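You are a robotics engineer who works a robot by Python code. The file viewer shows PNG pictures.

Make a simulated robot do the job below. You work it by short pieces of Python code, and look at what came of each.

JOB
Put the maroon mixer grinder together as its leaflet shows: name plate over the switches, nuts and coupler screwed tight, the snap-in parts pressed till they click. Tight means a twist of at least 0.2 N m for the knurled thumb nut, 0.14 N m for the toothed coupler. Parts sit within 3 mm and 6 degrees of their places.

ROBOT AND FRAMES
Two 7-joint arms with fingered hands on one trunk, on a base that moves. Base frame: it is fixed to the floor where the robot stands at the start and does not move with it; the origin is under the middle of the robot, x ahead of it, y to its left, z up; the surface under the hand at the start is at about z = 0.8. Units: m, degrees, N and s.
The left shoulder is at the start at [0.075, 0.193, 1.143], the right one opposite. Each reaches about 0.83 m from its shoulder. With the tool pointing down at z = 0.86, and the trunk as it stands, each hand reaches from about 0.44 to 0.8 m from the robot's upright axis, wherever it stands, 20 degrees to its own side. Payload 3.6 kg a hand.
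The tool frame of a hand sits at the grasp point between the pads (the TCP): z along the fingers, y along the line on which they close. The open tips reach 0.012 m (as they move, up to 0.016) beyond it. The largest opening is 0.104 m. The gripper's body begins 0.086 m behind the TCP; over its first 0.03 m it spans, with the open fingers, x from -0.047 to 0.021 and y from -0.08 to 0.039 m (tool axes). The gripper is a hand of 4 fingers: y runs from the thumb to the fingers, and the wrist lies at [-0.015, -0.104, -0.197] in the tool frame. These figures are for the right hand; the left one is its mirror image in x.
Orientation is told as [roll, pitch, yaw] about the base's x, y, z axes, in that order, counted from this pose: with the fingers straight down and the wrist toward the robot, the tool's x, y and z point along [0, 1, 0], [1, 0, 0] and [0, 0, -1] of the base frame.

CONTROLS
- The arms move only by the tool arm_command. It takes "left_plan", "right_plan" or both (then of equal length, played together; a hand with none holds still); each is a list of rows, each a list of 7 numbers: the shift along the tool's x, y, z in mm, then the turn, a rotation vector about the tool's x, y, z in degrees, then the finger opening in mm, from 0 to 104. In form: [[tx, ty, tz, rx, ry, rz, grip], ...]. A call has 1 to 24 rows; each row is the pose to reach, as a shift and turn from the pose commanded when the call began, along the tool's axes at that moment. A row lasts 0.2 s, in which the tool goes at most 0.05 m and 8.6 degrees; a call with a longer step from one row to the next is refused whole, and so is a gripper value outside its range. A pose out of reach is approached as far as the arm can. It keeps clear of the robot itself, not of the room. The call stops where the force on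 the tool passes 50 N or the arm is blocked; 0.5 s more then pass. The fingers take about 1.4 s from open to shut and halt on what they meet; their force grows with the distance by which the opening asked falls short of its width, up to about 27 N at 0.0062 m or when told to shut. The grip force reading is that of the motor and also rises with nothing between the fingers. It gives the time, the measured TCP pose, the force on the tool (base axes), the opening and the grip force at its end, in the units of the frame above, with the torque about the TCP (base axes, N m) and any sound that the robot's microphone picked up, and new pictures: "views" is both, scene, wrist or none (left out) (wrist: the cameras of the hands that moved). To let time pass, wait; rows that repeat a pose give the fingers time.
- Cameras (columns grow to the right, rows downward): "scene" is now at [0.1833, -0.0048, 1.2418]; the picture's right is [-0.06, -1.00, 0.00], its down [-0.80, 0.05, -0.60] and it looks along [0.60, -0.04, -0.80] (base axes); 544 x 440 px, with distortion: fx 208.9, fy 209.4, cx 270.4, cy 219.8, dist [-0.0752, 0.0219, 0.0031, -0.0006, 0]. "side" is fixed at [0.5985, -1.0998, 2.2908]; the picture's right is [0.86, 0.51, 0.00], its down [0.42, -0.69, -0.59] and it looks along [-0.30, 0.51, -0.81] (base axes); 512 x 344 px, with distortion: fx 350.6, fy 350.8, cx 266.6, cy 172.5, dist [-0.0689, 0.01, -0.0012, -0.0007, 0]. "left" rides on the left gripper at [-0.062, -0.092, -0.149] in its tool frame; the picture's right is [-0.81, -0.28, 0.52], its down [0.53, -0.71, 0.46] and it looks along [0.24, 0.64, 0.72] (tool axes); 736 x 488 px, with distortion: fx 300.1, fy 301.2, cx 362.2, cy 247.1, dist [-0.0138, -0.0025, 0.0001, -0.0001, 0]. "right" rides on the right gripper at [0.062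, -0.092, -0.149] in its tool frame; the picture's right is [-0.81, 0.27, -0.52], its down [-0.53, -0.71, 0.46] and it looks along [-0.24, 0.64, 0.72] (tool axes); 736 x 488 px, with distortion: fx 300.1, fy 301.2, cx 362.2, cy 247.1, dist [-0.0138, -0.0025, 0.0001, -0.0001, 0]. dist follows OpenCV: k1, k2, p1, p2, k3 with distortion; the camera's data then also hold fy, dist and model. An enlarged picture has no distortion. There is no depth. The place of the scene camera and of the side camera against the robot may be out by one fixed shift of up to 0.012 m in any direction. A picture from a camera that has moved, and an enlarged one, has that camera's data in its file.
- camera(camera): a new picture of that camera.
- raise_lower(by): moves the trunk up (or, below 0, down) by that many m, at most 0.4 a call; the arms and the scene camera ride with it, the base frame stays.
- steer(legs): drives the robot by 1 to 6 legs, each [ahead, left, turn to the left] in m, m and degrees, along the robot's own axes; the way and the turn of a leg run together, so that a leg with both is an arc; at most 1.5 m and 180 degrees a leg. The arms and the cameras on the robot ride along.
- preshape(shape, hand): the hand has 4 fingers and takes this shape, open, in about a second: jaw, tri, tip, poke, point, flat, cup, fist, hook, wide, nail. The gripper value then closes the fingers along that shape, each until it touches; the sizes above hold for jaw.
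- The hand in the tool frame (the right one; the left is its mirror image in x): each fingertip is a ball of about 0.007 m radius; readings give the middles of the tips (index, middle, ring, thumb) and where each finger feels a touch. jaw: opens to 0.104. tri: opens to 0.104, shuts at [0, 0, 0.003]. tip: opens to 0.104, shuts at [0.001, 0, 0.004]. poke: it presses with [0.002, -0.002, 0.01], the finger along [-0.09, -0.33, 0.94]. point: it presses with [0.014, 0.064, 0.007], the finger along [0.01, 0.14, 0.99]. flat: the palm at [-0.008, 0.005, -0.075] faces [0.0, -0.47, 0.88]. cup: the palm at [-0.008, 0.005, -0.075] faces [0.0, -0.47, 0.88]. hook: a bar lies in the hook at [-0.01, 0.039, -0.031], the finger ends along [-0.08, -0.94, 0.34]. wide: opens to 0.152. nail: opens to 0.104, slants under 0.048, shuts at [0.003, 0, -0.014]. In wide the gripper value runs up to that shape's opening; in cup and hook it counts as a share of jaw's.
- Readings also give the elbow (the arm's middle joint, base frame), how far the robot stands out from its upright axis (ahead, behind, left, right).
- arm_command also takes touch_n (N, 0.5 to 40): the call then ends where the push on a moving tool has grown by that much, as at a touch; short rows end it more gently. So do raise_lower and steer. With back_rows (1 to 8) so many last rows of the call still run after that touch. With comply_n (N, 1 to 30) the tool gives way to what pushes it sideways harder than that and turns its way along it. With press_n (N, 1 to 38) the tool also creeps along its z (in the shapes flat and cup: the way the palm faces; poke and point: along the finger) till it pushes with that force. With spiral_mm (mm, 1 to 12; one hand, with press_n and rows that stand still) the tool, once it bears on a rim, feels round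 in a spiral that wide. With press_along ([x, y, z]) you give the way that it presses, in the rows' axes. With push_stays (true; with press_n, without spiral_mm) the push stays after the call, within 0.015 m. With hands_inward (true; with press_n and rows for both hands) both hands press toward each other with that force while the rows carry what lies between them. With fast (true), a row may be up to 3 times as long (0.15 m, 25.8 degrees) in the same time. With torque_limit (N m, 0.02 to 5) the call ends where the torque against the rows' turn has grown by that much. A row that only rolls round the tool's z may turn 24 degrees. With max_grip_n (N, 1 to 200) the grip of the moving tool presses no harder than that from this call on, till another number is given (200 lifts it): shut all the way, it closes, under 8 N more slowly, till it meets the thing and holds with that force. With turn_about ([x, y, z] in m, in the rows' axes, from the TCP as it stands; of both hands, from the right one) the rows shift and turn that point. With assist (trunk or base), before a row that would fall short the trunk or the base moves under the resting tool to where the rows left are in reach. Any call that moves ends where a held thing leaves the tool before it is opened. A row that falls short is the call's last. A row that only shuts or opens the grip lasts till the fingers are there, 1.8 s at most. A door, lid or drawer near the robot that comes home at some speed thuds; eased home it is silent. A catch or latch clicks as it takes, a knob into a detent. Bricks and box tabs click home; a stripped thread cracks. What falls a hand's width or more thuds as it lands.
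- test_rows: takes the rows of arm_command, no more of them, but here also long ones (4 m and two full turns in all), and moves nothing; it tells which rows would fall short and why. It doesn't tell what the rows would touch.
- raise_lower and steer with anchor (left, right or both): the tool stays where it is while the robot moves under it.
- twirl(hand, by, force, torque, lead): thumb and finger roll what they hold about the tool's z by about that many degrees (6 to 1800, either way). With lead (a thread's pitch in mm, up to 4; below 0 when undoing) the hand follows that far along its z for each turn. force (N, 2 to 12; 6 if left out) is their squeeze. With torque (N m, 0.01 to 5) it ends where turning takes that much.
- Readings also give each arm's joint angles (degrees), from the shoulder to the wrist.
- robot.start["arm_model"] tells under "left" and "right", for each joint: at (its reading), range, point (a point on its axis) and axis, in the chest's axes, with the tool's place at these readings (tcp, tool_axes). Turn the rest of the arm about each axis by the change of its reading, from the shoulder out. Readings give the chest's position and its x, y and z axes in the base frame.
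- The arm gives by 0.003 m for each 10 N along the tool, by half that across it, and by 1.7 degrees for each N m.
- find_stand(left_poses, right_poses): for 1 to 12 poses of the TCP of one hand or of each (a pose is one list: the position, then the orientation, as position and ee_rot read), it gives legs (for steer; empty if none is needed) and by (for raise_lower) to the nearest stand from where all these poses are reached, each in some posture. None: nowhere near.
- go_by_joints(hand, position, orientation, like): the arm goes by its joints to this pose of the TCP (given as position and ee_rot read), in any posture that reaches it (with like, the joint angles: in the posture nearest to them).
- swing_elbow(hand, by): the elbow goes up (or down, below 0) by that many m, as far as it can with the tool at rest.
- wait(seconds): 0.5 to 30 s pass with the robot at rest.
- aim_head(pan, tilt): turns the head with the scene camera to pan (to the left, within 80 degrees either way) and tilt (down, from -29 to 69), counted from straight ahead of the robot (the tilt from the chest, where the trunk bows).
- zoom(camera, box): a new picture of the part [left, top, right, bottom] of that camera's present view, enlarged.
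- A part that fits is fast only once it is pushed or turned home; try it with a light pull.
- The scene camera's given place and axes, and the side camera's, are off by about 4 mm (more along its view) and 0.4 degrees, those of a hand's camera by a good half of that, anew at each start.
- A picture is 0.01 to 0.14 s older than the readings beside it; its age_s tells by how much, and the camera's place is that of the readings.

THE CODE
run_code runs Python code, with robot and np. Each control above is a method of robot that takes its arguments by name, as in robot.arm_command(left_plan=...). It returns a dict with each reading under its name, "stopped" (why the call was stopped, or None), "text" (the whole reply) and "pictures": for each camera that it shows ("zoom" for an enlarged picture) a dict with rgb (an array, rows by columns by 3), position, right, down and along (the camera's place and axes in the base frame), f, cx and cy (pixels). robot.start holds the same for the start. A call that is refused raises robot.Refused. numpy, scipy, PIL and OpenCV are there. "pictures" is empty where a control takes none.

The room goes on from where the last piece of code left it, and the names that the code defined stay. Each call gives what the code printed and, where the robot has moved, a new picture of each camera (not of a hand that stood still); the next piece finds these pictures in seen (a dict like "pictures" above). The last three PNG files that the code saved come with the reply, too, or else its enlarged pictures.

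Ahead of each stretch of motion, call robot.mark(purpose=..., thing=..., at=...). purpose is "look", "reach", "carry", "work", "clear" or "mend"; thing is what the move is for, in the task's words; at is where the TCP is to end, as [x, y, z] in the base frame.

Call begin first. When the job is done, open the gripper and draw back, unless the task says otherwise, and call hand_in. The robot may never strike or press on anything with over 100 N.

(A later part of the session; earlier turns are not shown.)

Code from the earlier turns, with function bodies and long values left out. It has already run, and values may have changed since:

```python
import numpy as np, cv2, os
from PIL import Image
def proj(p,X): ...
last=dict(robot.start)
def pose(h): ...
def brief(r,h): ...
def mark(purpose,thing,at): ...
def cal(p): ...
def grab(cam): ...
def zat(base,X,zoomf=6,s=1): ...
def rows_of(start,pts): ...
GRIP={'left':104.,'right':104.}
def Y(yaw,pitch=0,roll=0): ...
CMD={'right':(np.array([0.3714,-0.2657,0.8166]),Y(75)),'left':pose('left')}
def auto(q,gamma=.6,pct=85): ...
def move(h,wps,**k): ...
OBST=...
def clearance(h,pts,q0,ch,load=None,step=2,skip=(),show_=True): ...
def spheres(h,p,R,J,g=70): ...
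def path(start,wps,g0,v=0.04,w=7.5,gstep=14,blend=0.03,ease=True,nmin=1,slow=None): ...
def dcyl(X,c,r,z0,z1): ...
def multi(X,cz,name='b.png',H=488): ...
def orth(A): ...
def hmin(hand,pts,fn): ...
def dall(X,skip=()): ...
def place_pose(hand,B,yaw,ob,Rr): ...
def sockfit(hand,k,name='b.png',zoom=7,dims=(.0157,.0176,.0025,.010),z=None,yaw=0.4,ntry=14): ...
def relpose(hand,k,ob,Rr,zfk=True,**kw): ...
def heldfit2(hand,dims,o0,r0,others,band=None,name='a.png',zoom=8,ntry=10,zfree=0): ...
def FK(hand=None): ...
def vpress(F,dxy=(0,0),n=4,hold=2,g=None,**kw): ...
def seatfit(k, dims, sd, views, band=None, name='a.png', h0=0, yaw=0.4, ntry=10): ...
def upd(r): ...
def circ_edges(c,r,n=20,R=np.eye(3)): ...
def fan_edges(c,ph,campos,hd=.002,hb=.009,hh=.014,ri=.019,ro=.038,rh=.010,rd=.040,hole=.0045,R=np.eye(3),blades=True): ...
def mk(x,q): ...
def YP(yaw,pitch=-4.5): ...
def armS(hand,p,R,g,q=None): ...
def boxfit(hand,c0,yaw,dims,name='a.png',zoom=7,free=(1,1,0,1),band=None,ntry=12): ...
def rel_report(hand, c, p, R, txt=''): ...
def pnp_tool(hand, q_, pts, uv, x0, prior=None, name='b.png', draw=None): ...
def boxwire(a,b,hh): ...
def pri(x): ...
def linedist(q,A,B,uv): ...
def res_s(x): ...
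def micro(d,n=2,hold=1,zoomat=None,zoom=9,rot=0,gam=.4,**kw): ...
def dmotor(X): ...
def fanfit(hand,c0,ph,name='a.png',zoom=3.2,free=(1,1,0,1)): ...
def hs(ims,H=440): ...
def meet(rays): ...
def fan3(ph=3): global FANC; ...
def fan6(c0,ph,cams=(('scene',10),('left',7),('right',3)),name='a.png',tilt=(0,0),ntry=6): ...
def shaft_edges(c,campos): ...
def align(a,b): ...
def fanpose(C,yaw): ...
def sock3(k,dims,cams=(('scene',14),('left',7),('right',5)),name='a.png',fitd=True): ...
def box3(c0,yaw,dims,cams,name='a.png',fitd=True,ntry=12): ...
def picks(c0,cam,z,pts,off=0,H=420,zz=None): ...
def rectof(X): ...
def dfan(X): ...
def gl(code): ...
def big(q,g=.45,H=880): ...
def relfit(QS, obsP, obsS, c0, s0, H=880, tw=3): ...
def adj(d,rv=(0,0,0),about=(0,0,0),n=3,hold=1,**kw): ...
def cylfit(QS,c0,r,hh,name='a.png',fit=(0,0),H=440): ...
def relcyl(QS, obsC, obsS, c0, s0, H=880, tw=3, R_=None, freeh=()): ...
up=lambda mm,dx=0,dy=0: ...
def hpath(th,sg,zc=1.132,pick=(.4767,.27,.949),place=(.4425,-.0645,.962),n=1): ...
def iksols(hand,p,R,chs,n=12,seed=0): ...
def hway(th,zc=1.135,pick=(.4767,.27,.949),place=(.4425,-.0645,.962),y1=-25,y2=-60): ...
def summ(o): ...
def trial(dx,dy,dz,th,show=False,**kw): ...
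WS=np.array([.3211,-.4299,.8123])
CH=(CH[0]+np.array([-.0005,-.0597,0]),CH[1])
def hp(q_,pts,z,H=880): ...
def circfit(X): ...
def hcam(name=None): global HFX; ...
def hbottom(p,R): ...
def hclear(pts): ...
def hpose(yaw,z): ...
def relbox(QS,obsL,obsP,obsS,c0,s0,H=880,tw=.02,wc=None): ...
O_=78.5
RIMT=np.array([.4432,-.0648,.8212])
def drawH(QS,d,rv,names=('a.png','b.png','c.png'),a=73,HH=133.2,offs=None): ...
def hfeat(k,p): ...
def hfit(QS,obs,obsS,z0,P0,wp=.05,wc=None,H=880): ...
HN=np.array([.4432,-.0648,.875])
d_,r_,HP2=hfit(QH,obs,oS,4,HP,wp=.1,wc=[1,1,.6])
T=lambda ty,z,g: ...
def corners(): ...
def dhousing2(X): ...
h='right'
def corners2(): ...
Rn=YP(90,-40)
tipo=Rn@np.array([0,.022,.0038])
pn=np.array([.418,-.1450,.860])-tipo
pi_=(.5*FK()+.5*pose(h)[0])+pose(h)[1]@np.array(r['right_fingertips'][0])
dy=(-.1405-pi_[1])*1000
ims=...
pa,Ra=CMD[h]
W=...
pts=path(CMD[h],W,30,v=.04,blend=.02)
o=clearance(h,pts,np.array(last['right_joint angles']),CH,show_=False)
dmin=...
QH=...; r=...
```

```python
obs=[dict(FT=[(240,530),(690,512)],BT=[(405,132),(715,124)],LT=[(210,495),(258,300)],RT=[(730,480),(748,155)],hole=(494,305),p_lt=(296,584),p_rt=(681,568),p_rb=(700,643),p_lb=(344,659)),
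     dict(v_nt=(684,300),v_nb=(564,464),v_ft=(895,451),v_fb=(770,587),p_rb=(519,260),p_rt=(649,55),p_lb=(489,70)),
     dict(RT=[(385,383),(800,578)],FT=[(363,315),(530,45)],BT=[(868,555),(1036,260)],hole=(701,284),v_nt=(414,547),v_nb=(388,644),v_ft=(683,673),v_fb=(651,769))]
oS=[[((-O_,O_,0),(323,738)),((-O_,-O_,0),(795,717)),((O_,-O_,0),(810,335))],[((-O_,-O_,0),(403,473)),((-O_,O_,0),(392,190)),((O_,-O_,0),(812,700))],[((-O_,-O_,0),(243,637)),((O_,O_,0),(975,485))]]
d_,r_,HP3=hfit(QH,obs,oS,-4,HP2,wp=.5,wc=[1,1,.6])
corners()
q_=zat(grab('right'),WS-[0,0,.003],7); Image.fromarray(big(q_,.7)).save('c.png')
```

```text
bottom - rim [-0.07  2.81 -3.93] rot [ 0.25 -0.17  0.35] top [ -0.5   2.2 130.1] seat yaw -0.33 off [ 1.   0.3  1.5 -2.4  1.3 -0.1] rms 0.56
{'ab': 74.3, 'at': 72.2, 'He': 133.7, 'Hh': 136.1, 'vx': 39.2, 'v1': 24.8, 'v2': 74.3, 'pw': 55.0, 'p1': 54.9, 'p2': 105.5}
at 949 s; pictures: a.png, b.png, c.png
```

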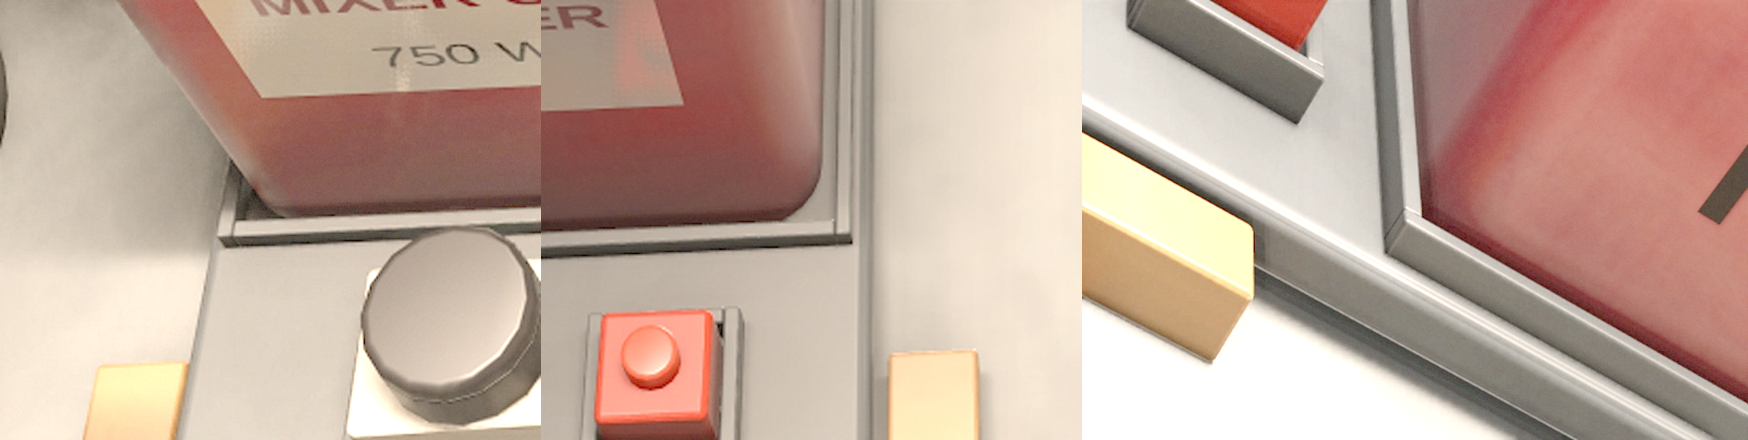

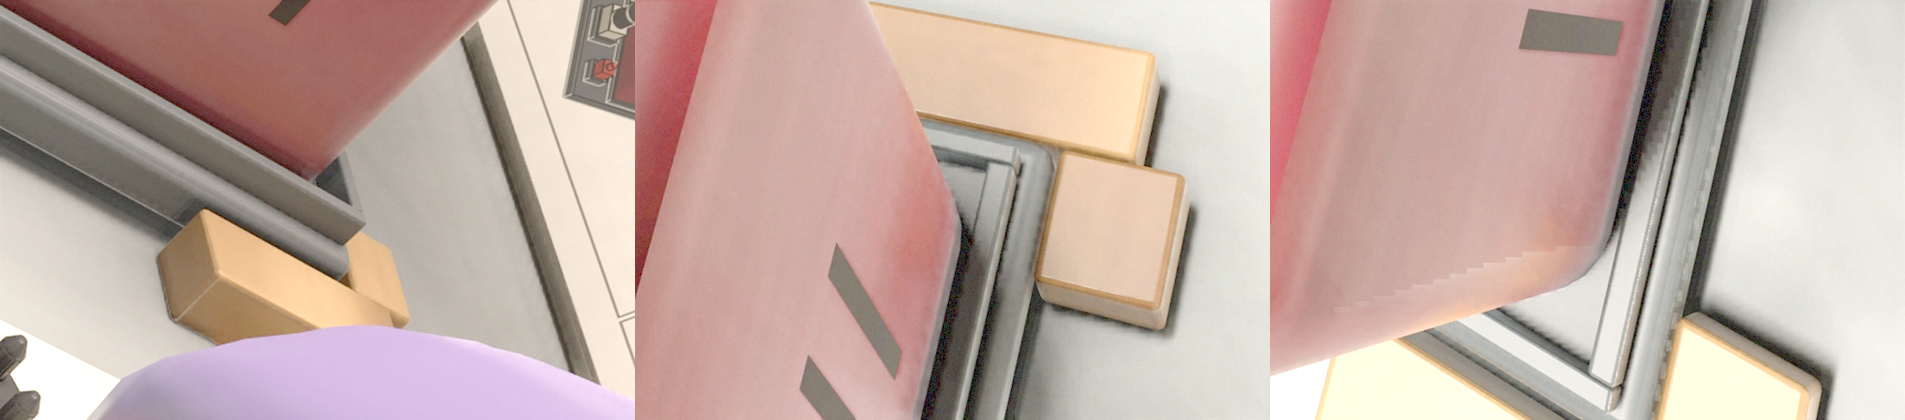

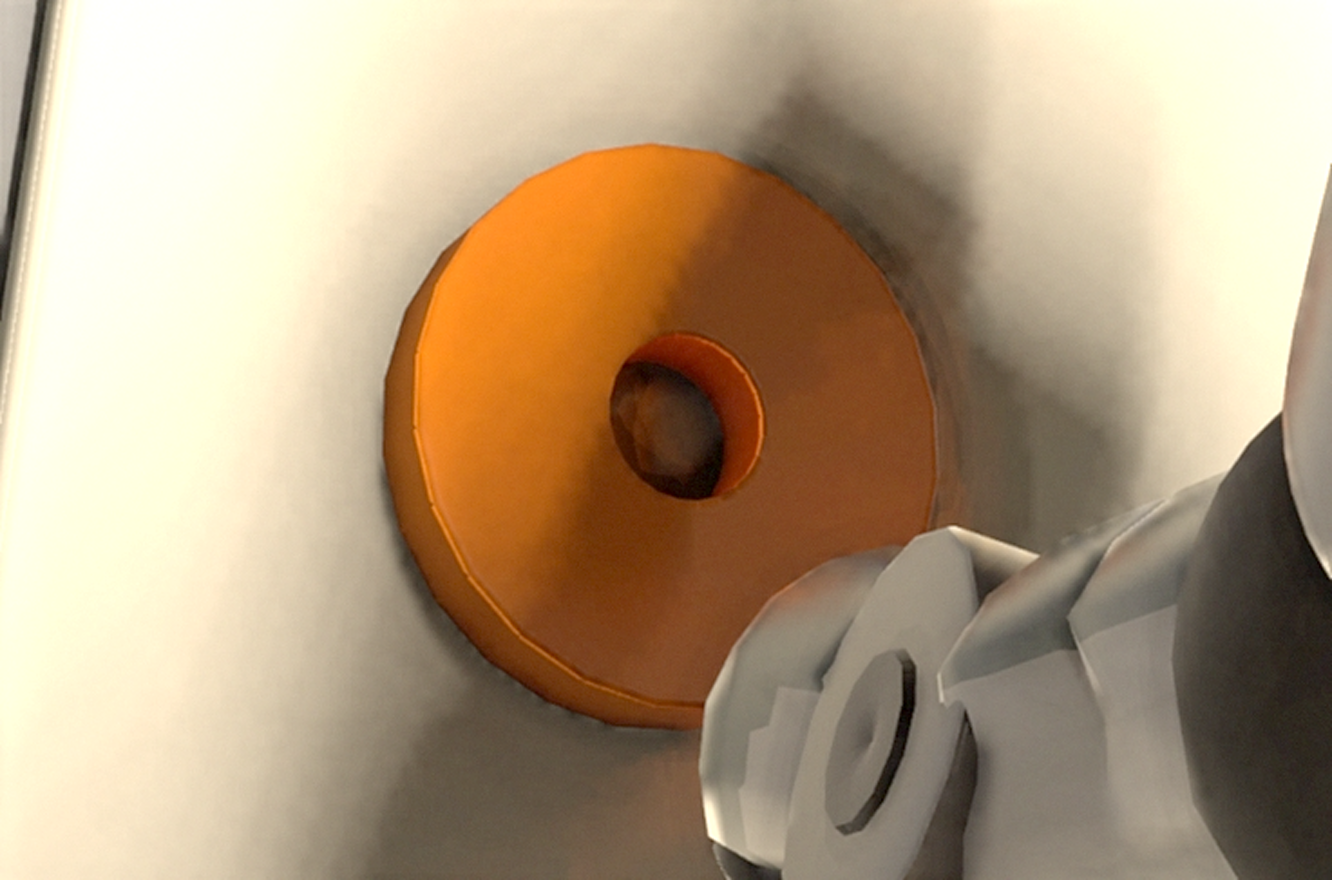

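```python
QB=zat(grab('left'),RIMT+np.array([.075,0,.01]),2.4); Image.fromarray(big(QB,.4)).save('a.png'); print(QB['position'])
QS_=zat(grab('scene'),RIMT+np.array([-.075,0,.02]),6); Image.fromarray(big(QS_,.6)).save('b.png'); print(QS_['position'])
QT=zat(grab('left'),RIMT+np.array([0,0,.135]),9); Image.fromarray(big(QT,.4)).save('c.png')
```

```text
[ 0.5717 -0.0825  1.1438]
[ 0.1378 -0.1808  1.3654]
at 949 s; pictures: a.png, b.png, c.png
```

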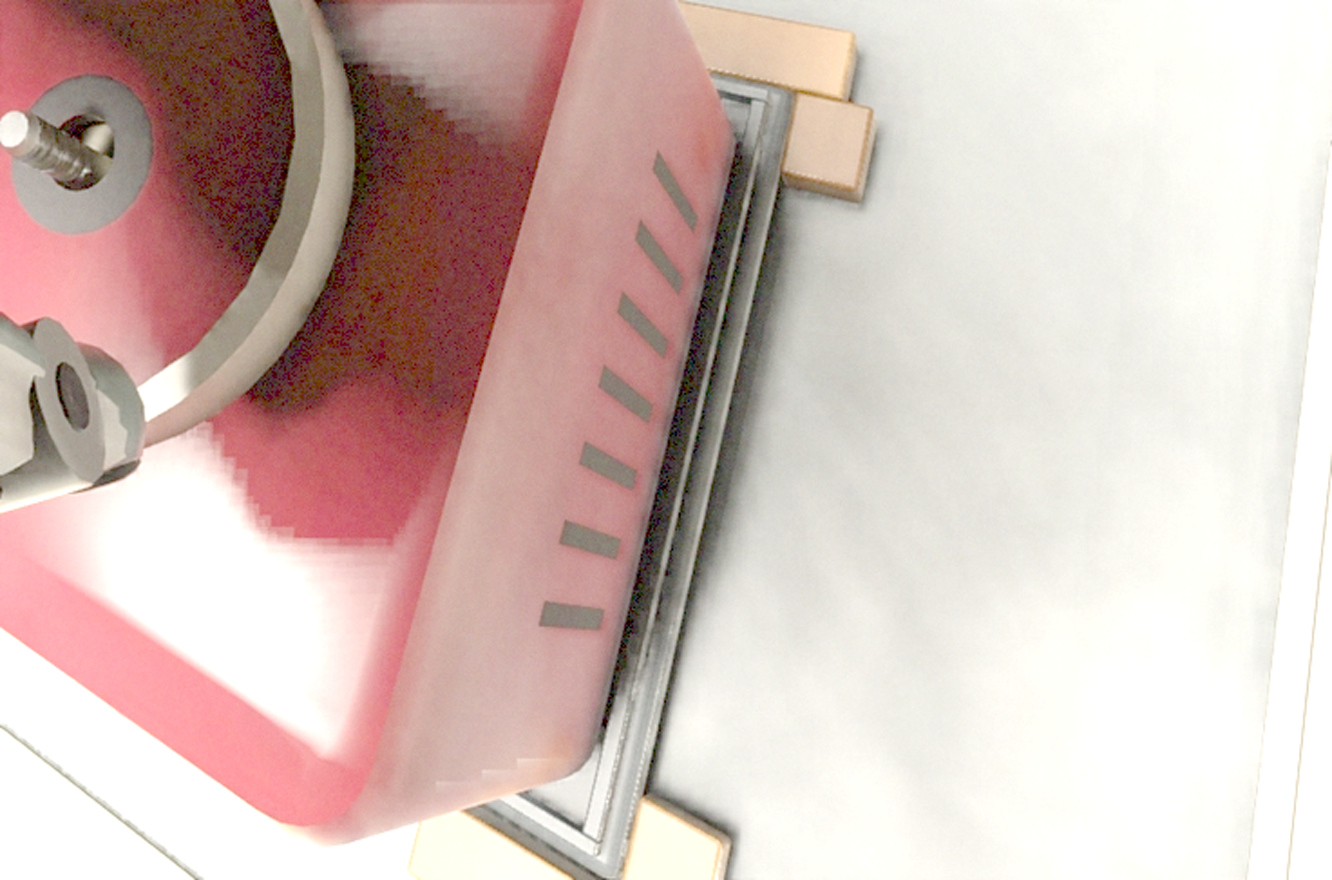

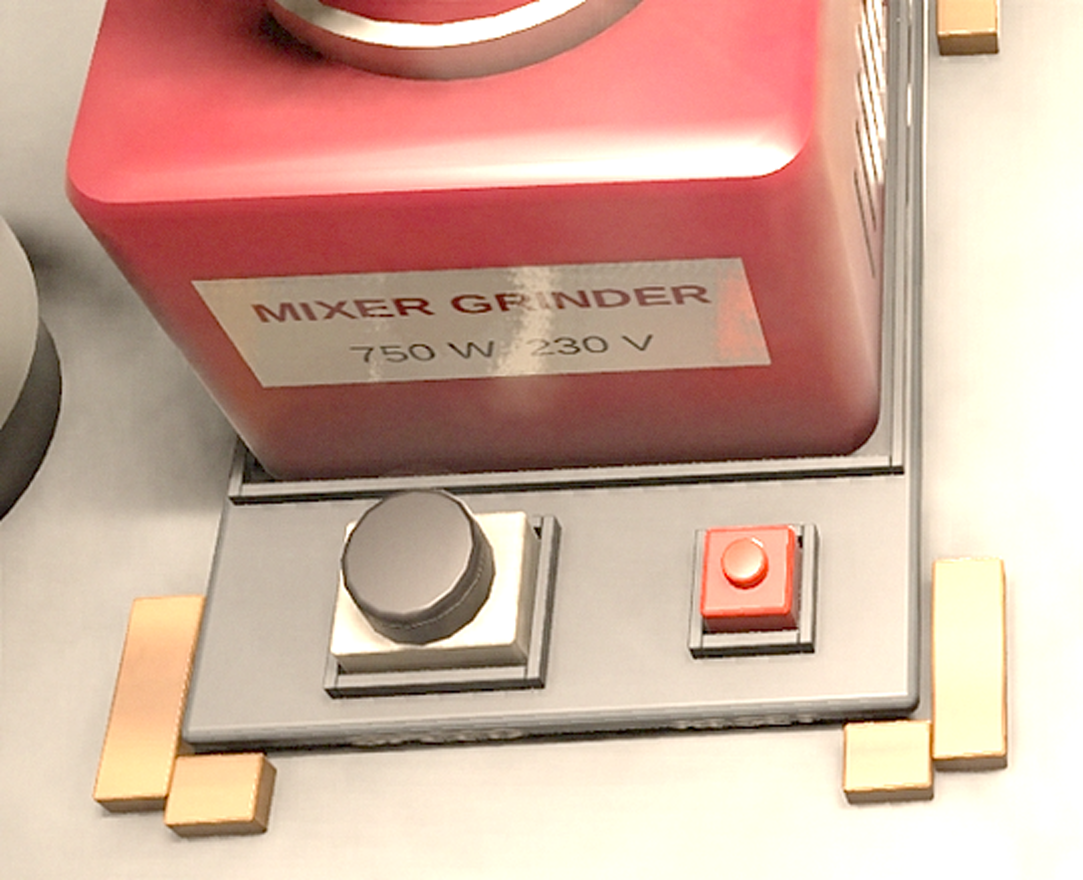

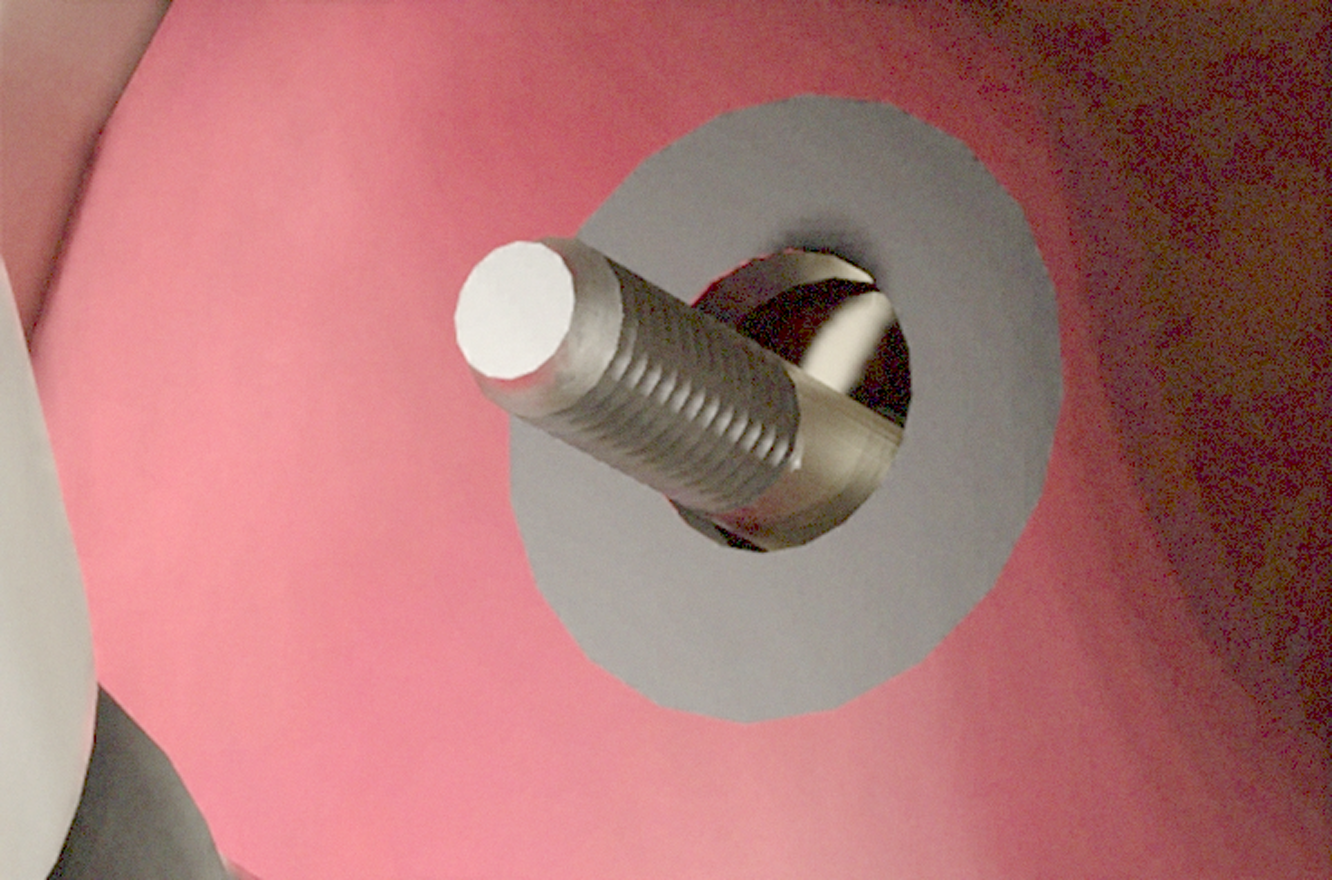

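```python
import inspect
print(pose('left'), pose('right'))
print(OBST.keys() if hasattr(OBST,'keys') else OBST)
```

```text
(array([ 0.454 , -0.0644,  0.9993]), array([[-0.6919, -0.7203, -0.0503],
       [-0.7207,  0.6931, -0.0121],
       [ 0.0436,  0.0279, -0.9987]])) (array([ 0.3245, -0.4281,  0.8488]), array([[-0.9415,  0.3371, -0.0021],
       [ 0.3371,  0.9415,  0.0045],
       [ 0.0035,  0.0035, -1.    ]]))
dict_keys(['wall', 'back', 'leaf', 'housing', 'jar', 'table', 'motor'])
at 949 s; pictures: none, as the robot has not moved
```

```python
S0=grab('scene'); L0=grab('left'); SD=grab('side'); RR0=grab('right')
Image.fromarray(np.hstack([cv2.resize(auto(cal(S0),gamma=.7),(1088,880)),cv2.resize(auto(cal(zat(SD,np.array([.42,-.06,.88]),3)),gamma=.6),(880,880))])).save('a.png')
Image.fromarray(cv2.resize(auto(cal(L0),gamma=.5),(1472,976))).save('b.png')
q=zat(S0,np.array([.442,-.065,.95]),5); Image.fromarray(big(q)).save('c.png')
```

```text
at 949 s; pictures: a.png, b.png, c.png
```

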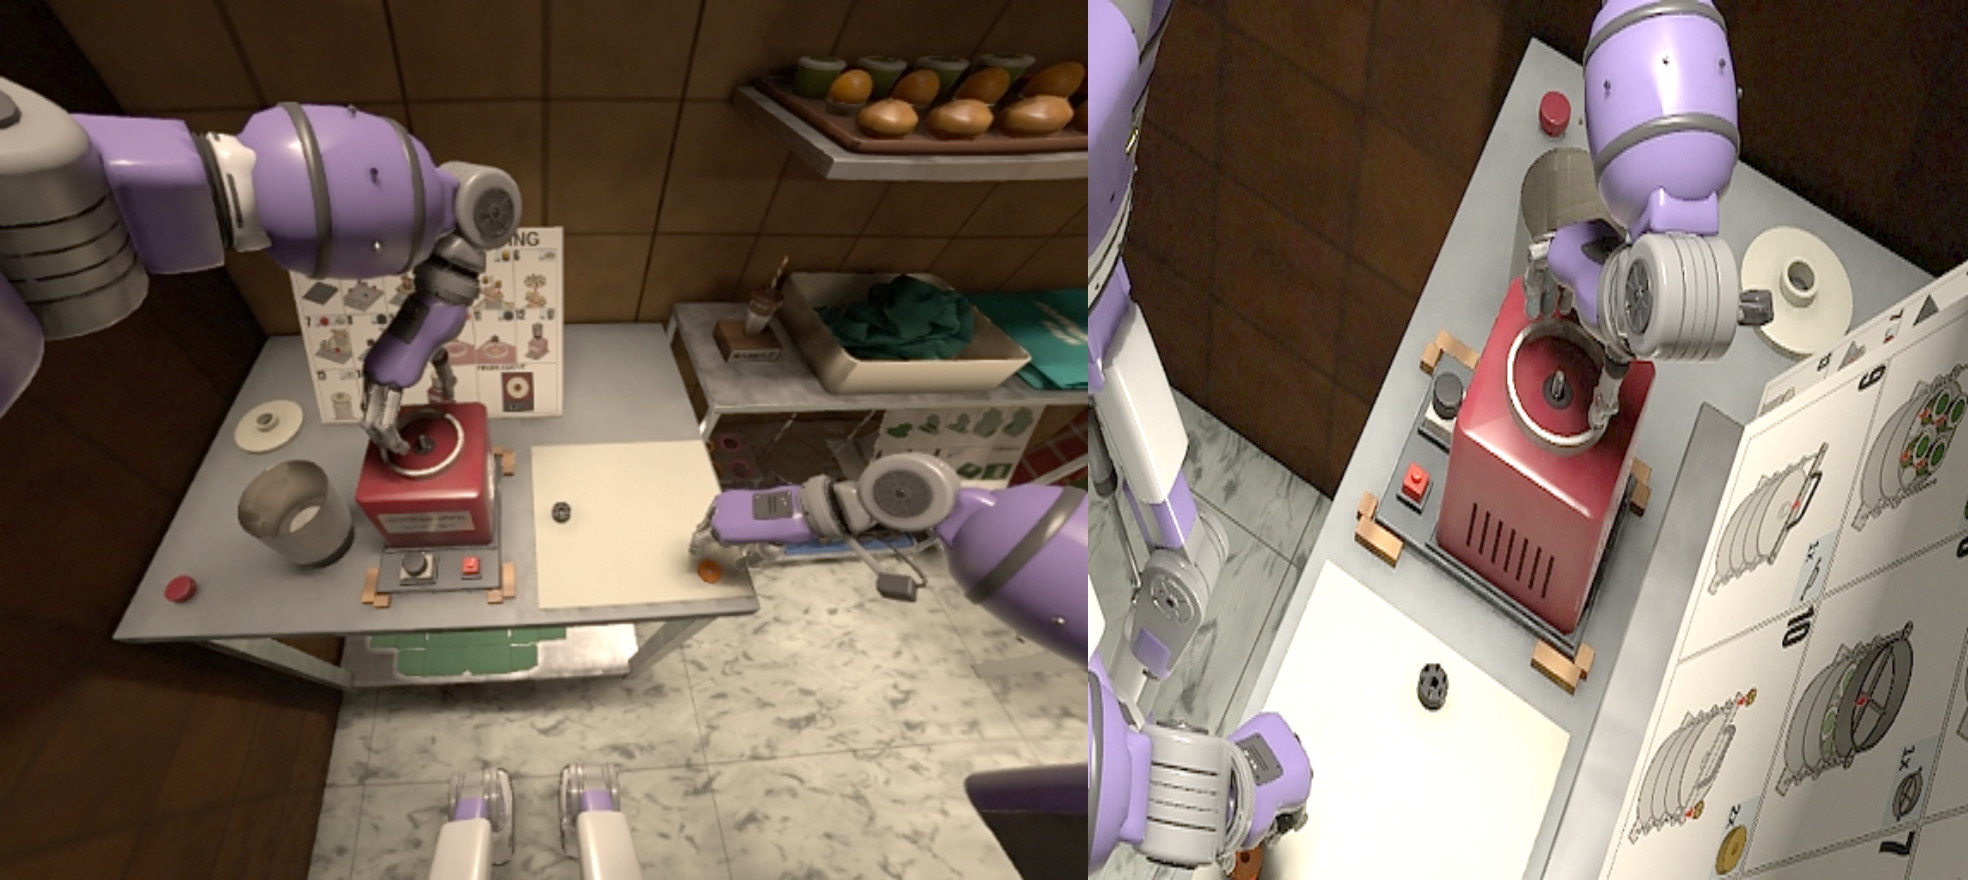

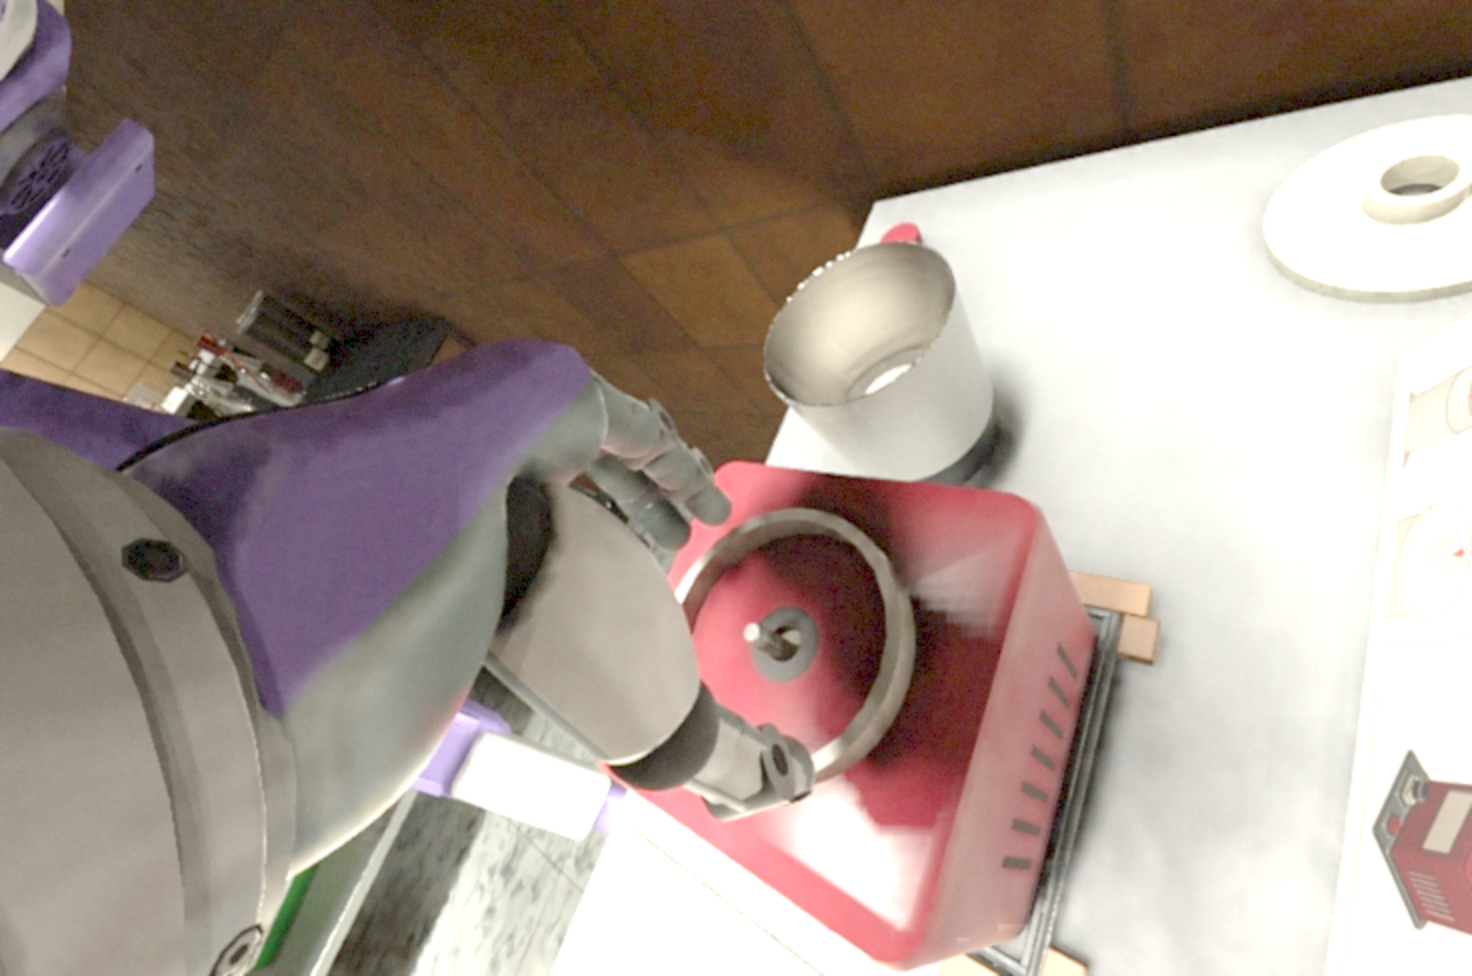

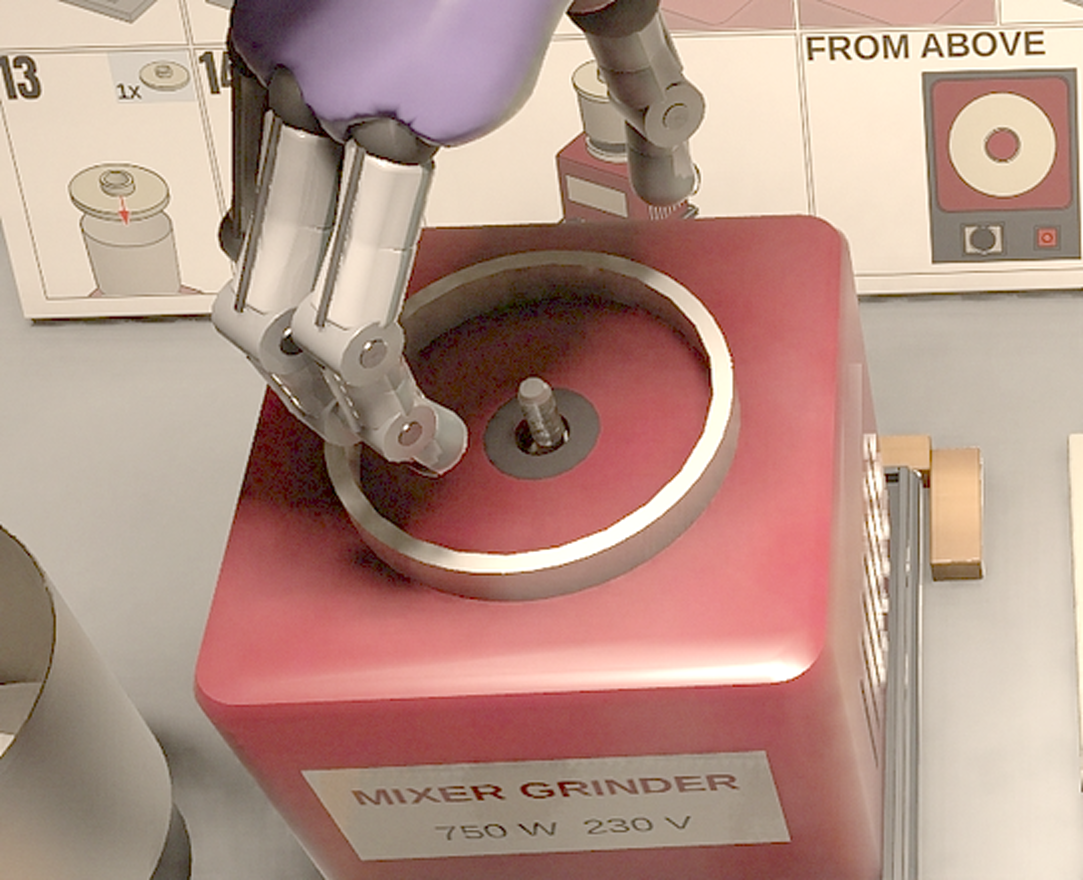

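```python
X=np.array([.442,-.0645,.957])
qa=zat(S0,X,16); qb=zat(L0,X,10); qc=zat(SD,X,24)
Image.fromarray(big(qa,.6)).save('a.png'); Image.fromarray(big(qb,.6)).save('b.png'); Image.fromarray(big(qc,.6)).save('c.png')
for q in (qa,qb,qc):
    c=cal(q); print(c['position'],c['f'],c['rgb'].shape)
```

```text
[ 0.1363 -0.1899  1.3628] 3082.3 (442, 544, 3)
[ 0.5712 -0.0798  1.1433] 2979.2 (486, 736, 3)
[ 0.5964 -1.1033  2.2911] 5070.5 (346, 512, 3)
at 949 s; pictures: a.png, b.png, c.png
```

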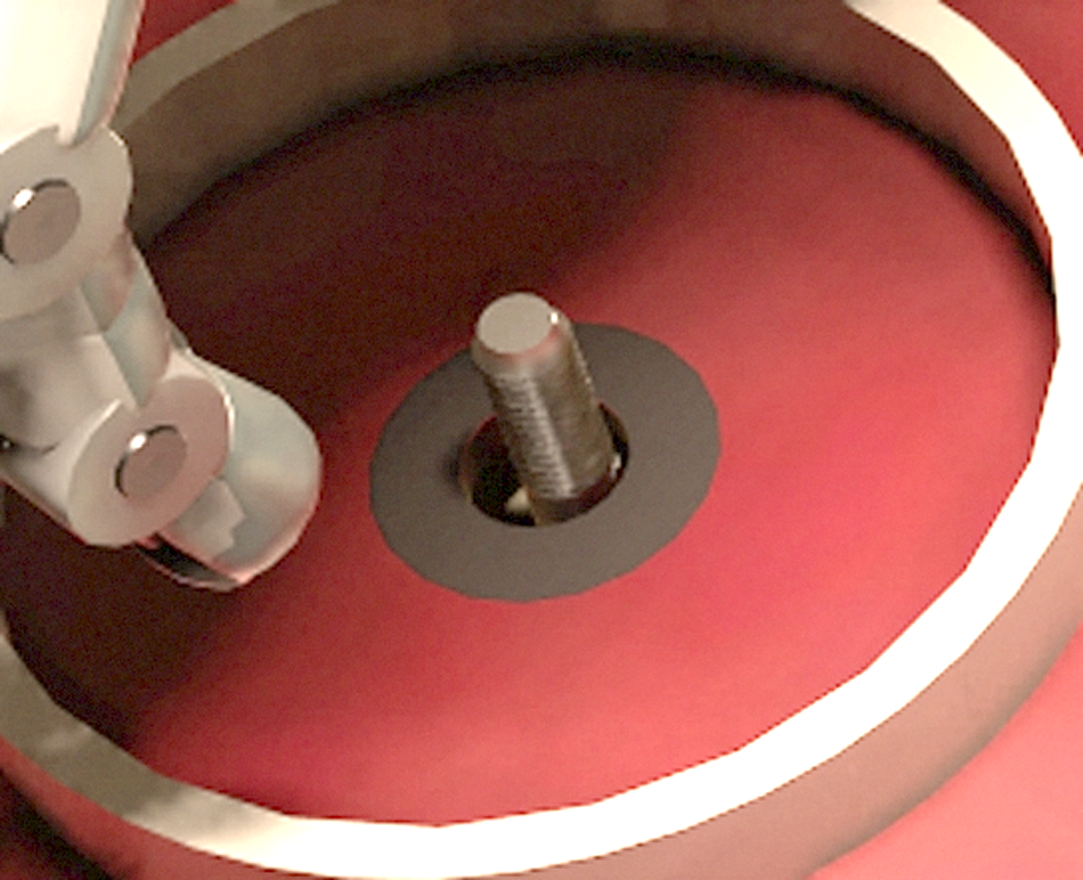

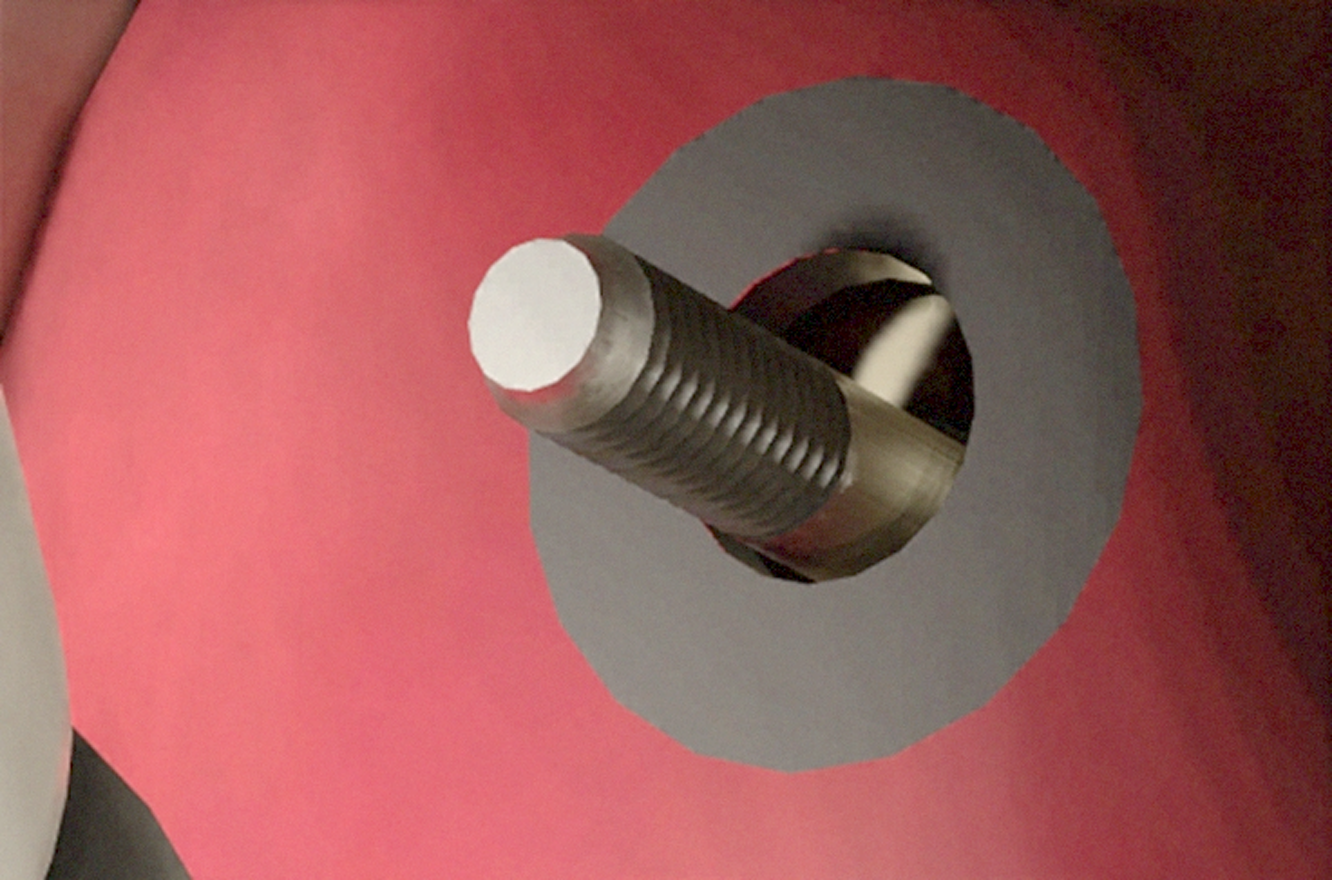

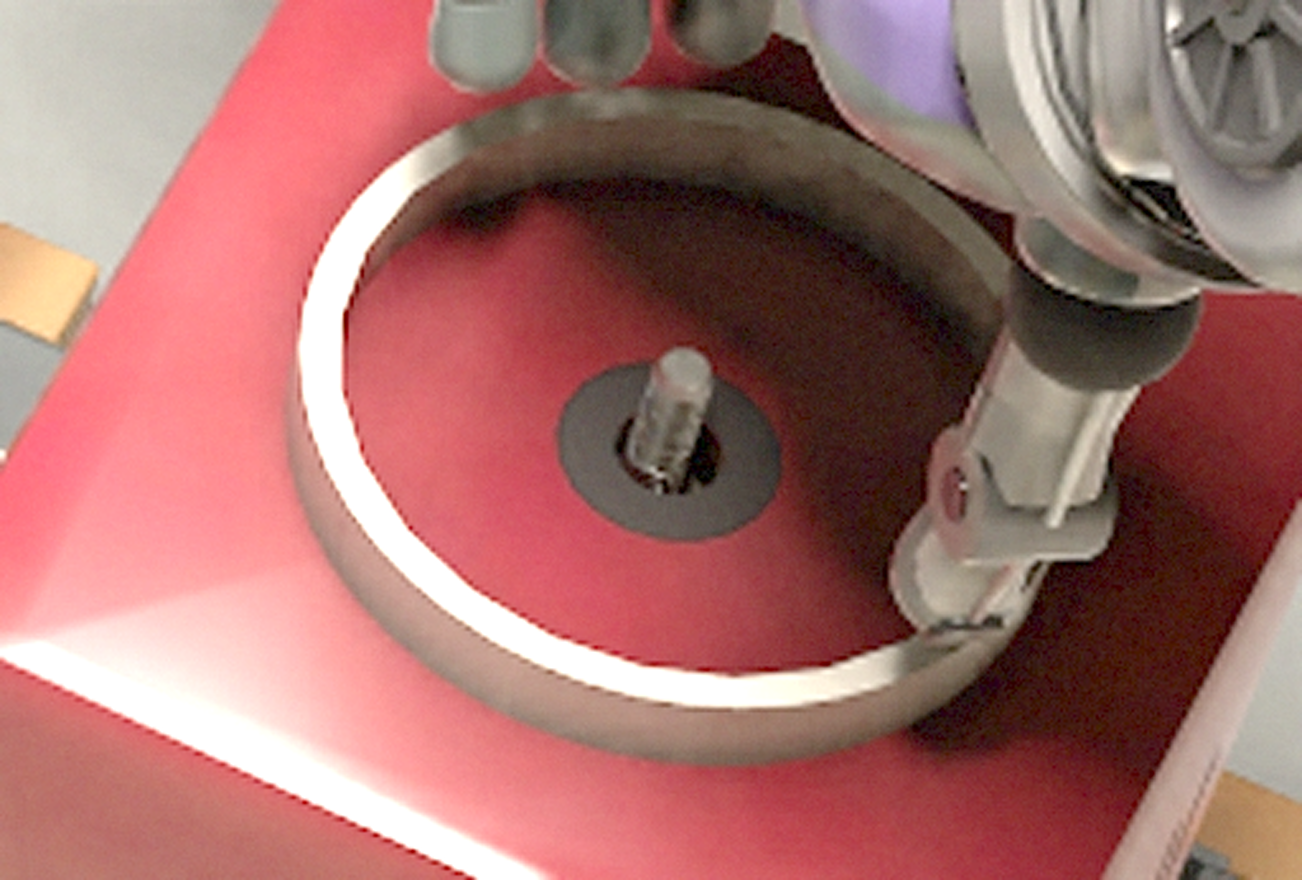

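```python
from scipy.optimize import least_squares
obs=[(qa,(515,324),(545,462.5)),(qb,(536,314),(834.5,424.5)),(qc,(685,369),(670,451.5))]
def res_(d):
    out=[]
    for q,t,c in obs:
        C=hp(q,[c],.952)[0]; cq=cal(q); s=cq['rgb'].shape[0]/880
        uv=proj(cq,C+d)[0]; uv=(uv+.5)/s-.5
        dist=np.linalg.norm(C-cq['position']); out+=list((uv-np.array(t))*s/cq['f']*dist*1000)
    return out
s_=least_squares(res_,[0,0,.02],x_scale=1e-3); print(np.round(s_.x*1000,2),np.round(s_.fun,2))
for q,t,c in obs: print(np.round(hp(q,[c],.952)[0],4),np.round(hp(q,[t],.952+s_.x[2])[0],4))
```

```text
[-1.17 -2.11 20.  ] [-0.04  0.17  0.03  0.33  0.16 -0.31]
[ 0.4429 -0.0627  0.952 ] [ 0.4419 -0.0648  0.972 ]
[ 0.4459 -0.0612  0.952 ] [ 0.4446 -0.063   0.972 ]
[ 0.4439 -0.0616  0.952 ] [ 0.4427 -0.0641  0.972 ]
at 949 s; pictures: none, as the robot has not moved
```

```python
h='left'
CMD[h]=(.5*FK()+.5*pose(h)[0],pose(h)[1])
TIPL=np.array([-.014,.063,0.])
Rn=YP(-103,-10); B0=np.array([.446,.0113+.007+.011,.860])
Pn=B0-Rn@TIPL; print(Pn)
wps=[(np.array([.46,-.01,1.012]),YP(-170,-3),72),(np.array([Pn[0],Pn[1]+.008,1.0]),YP(-112,-10),72),(Pn+[0,.006,.07],Rn,72),(Pn,Rn,72)]
pts=path(CMD[h],wps,72,blend=.04)
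print(len(pts))
o=clearance(h,[(p,R,104) for p,R,g in pts],np.array(last['left_joint angles']),CH)
for p,R,g in pts[::2]: print(np.round(p+R@TIPL,3),end=' ')
print(robot.test_rows(left_plan=rows_of(CMD[h],pts[:24]))['text'])
```

```text
[0.4736 0.0866 0.8491]
21
0 [ 0.455 -0.061  0.999] [ 112   15 -111   73  112 -110 -166] e0 m5 elb [0.35 0.07 1.27] housing/tip 24
2 [ 0.457 -0.046  1.003] [ 112   18 -110   69  117 -110 -157] e0 m5 elb [0.35 0.09 1.27] housing/tip 29
4 [ 0.458 -0.031  1.006] [ 111   22 -109   67  122 -108 -148] e0 m7 elb [0.34 0.11 1.27] housing/tip 33
6 [ 0.46  -0.015  1.009] [ 111   26 -109   66  127 -106 -138] e0 m9 elb [0.34 0.13 1.27] housing/tip 35
8 [0.462 0.004 1.009] [ 111   31 -108   65  131 -103 -131] e0 m12 elb [0.33 0.15 1.27] housing/tip 37
10 [0.465 0.029 1.008] [ 110   37 -108   64  135  -99 -124] e0 m16 elb [0.31 0.18 1.26] housing/tip 38
12 [0.468 0.054 1.005] [ 109   42 -107   63  138  -95 -118] e0 m20 elb [0.29 0.21 1.26] housing/tip 41
14 [0.471 0.076 0.998] [ 108   48 -107   64  142  -89 -112] e0 m22 elb [0.27 0.23 1.25] housing/tip 45
16 [0.474 0.093 0.967] [ 104   52 -107   64  144  -82 -109] e0 m20 elb [0.26 0.24 1.24] housing/tip 25
18 [0.474 0.09  0.891] [  95   49 -107   59  146  -74 -113] e0 m18 elb [0.26 0.23 1.2 ] housing/tip 14
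20 [0.474 0.087 0.849] [  89   45 -107   51  148  -73 -118] e0 m16 elb [0.27 0.22 1.17] jar/mcp 9
  min: wall/elbow@16 63, back/wrist@9 245, leaf/tip@20 120, housing/tip@20 11, jar/mcp@20 9, table/thenar@20 70, motor/tip@0 48, trunk/@0 184 | margin 5 err 0.1
[ 0.416 -0.009  1.   ] [ 0.406 -0.006  1.005] [ 0.399 -0.005  1.009] [ 0.396 -0.005  1.012] [ 0.398 -0.001  1.013] [0.404 0.008 1.013] [0.415 0.02  1.012] [0.428 0.029 1.008] [0.441 0.039 0.978] [0.446 0.033 0.902] [0.446 0.029 0.86 ] every row is in reach
left fingertips at the last pose, as now bent (base frame): [[0.459, 0.046, 0.854], [0.475, 0.041, 0.854], [0.491, 0.038, 0.857], [0.484, 0.128, 0.84]]
at 949 s; pictures: scene, side
```

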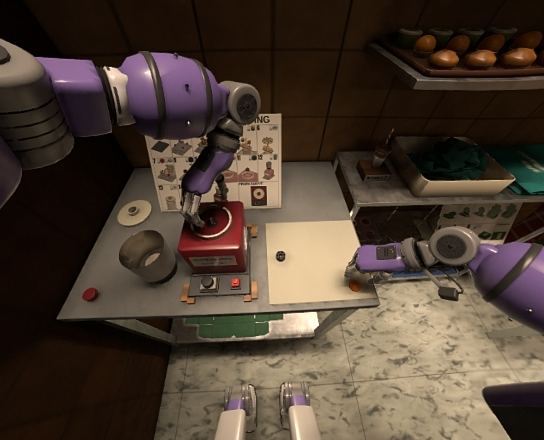

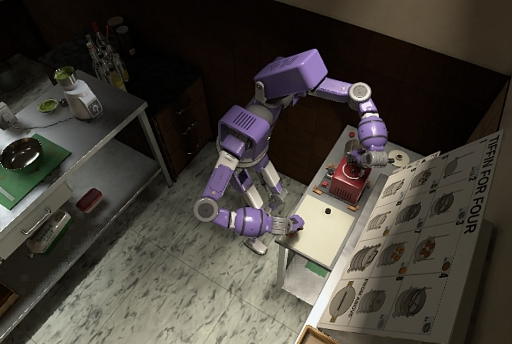

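```python
h='left'
Rn=YP(-104,-10); B0=np.array([.457,.0113+.007+.010,.860]); Pn=B0-Rn@TIPL
mark('mend','housing',Pn)
r=upd(robot.preshape(shape='point',hand='left')); brief(r,h); print(r['left_fingertips'], r['left_width'])
p_,R_=pose(h); print([np.round(R_.T@(np.array(t)-p_),3) for t in r['left_fingertips']])
```

```text
t=950.4 stop=None pos=[0.4541, -0.0645, 0.9993] rot=[2.5, -1.6, 136.1] F=[-0.1, 0.5, 0.8] T=[0.02, 0.01, 0.02] w=0.0002 g=0.1
   q=[112.3, 14.3, -111.0, 73.0, 110.6, -109.9, -168.4] elbow=[0.3502, 0.067, 1.278]
[[-0.0137, 0.0659, -0.0026], [0.0101, -0.0068, -0.0549], [0.025, -0.0099, -0.0601], [-0.0176, 0.0331, -0.0273]] 0.0002
[array([0.186, 0.399, 1.023]), array([0.22 , 0.33 , 1.074]), array([0.211, 0.317, 1.079]), array([0.211, 0.379, 1.048])]
at 950 s; pictures: scene, left, side
```

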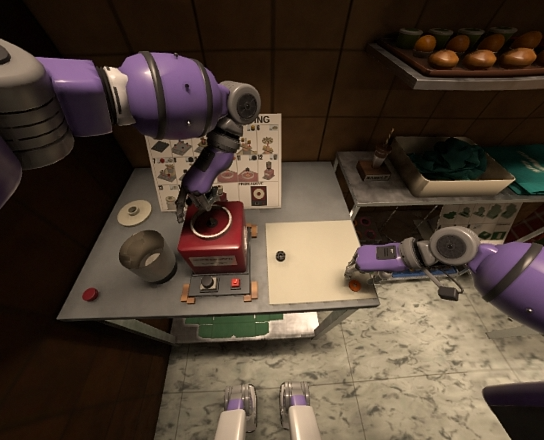

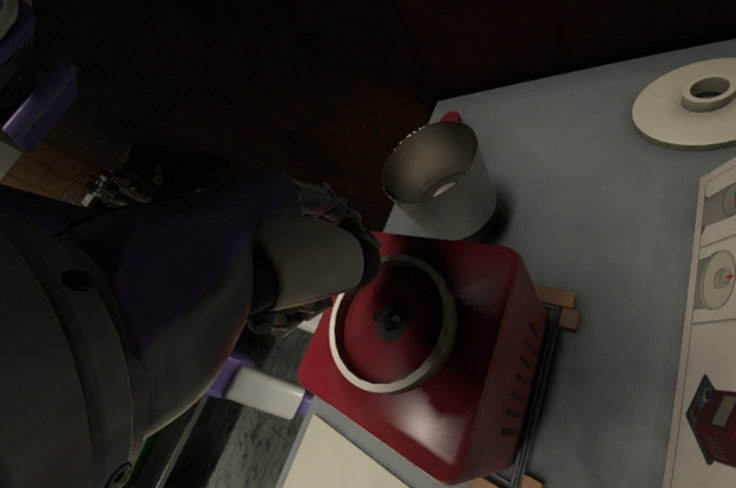

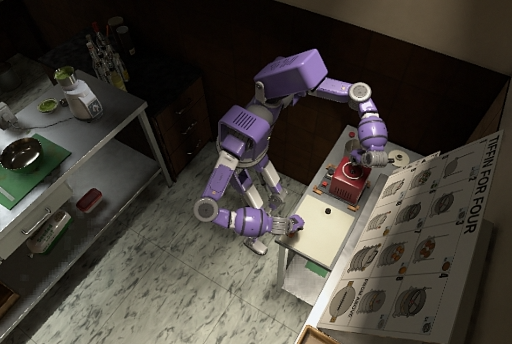

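```python
TIPL=np.array([-.0137,.0659,-.0026]); GRIP[h]=104
Rn=YP(-104,-10); B0=np.array([.458,.0113+.007+.009,.860]); Pn=B0-Rn@TIPL; print(Pn)
mark('mend','housing',Pn)
wps=[(np.array([.465,-.005,1.012]),YP(-170,-3),104),(np.array([Pn[0],Pn[1]+.004,1.0]),YP(-110,-10),104),(Pn+[0,.004,.095],Rn,104)]
r=move(h,wps,blend=.04); print(r['left_fingertips'])
p_,R_=pose(h); print('tip',np.round(p_+R_@np.array(r['left_fingertips'][0]),4),'thumb',np.round(p_+R_@np.array(r['left_fingertips'][3]),4))
multi([.45,.03,.93],(('scene',4),('left',1.5)),'a.png',H=700)
```

```text
[0.4869 0.0865 0.846 ]
t=954.6 stop=None pos=[0.4901, 0.0909, 0.9434] rot=[0.1, -10.5, -104.0] F=[-0.5, -0.3, 0.7] T=[0.01, -0.02, -0.03] w=0.0002 g=0.0
   q=[97.4, 48.8, -102.3, 57.7, 143.1, -80.1, -108.8] elbow=[0.2637, 0.2343, 1.2158]
   > left joints allow a turn about the tool's z of: [80.0, -70.0]
   meas-cmd [3.2 0.4 2.4]
[[-0.0139, 0.063, 0.0002], [0.0093, -0.0066, -0.0571], [0.0255, -0.0101, -0.0627], [-0.0186, 0.0314, -0.0275]]
tip [0.4616 0.0341 0.9547] thumb [0.4657 0.0703 0.9761]
at 955 s; pictures: scene, left, side, a.png
```

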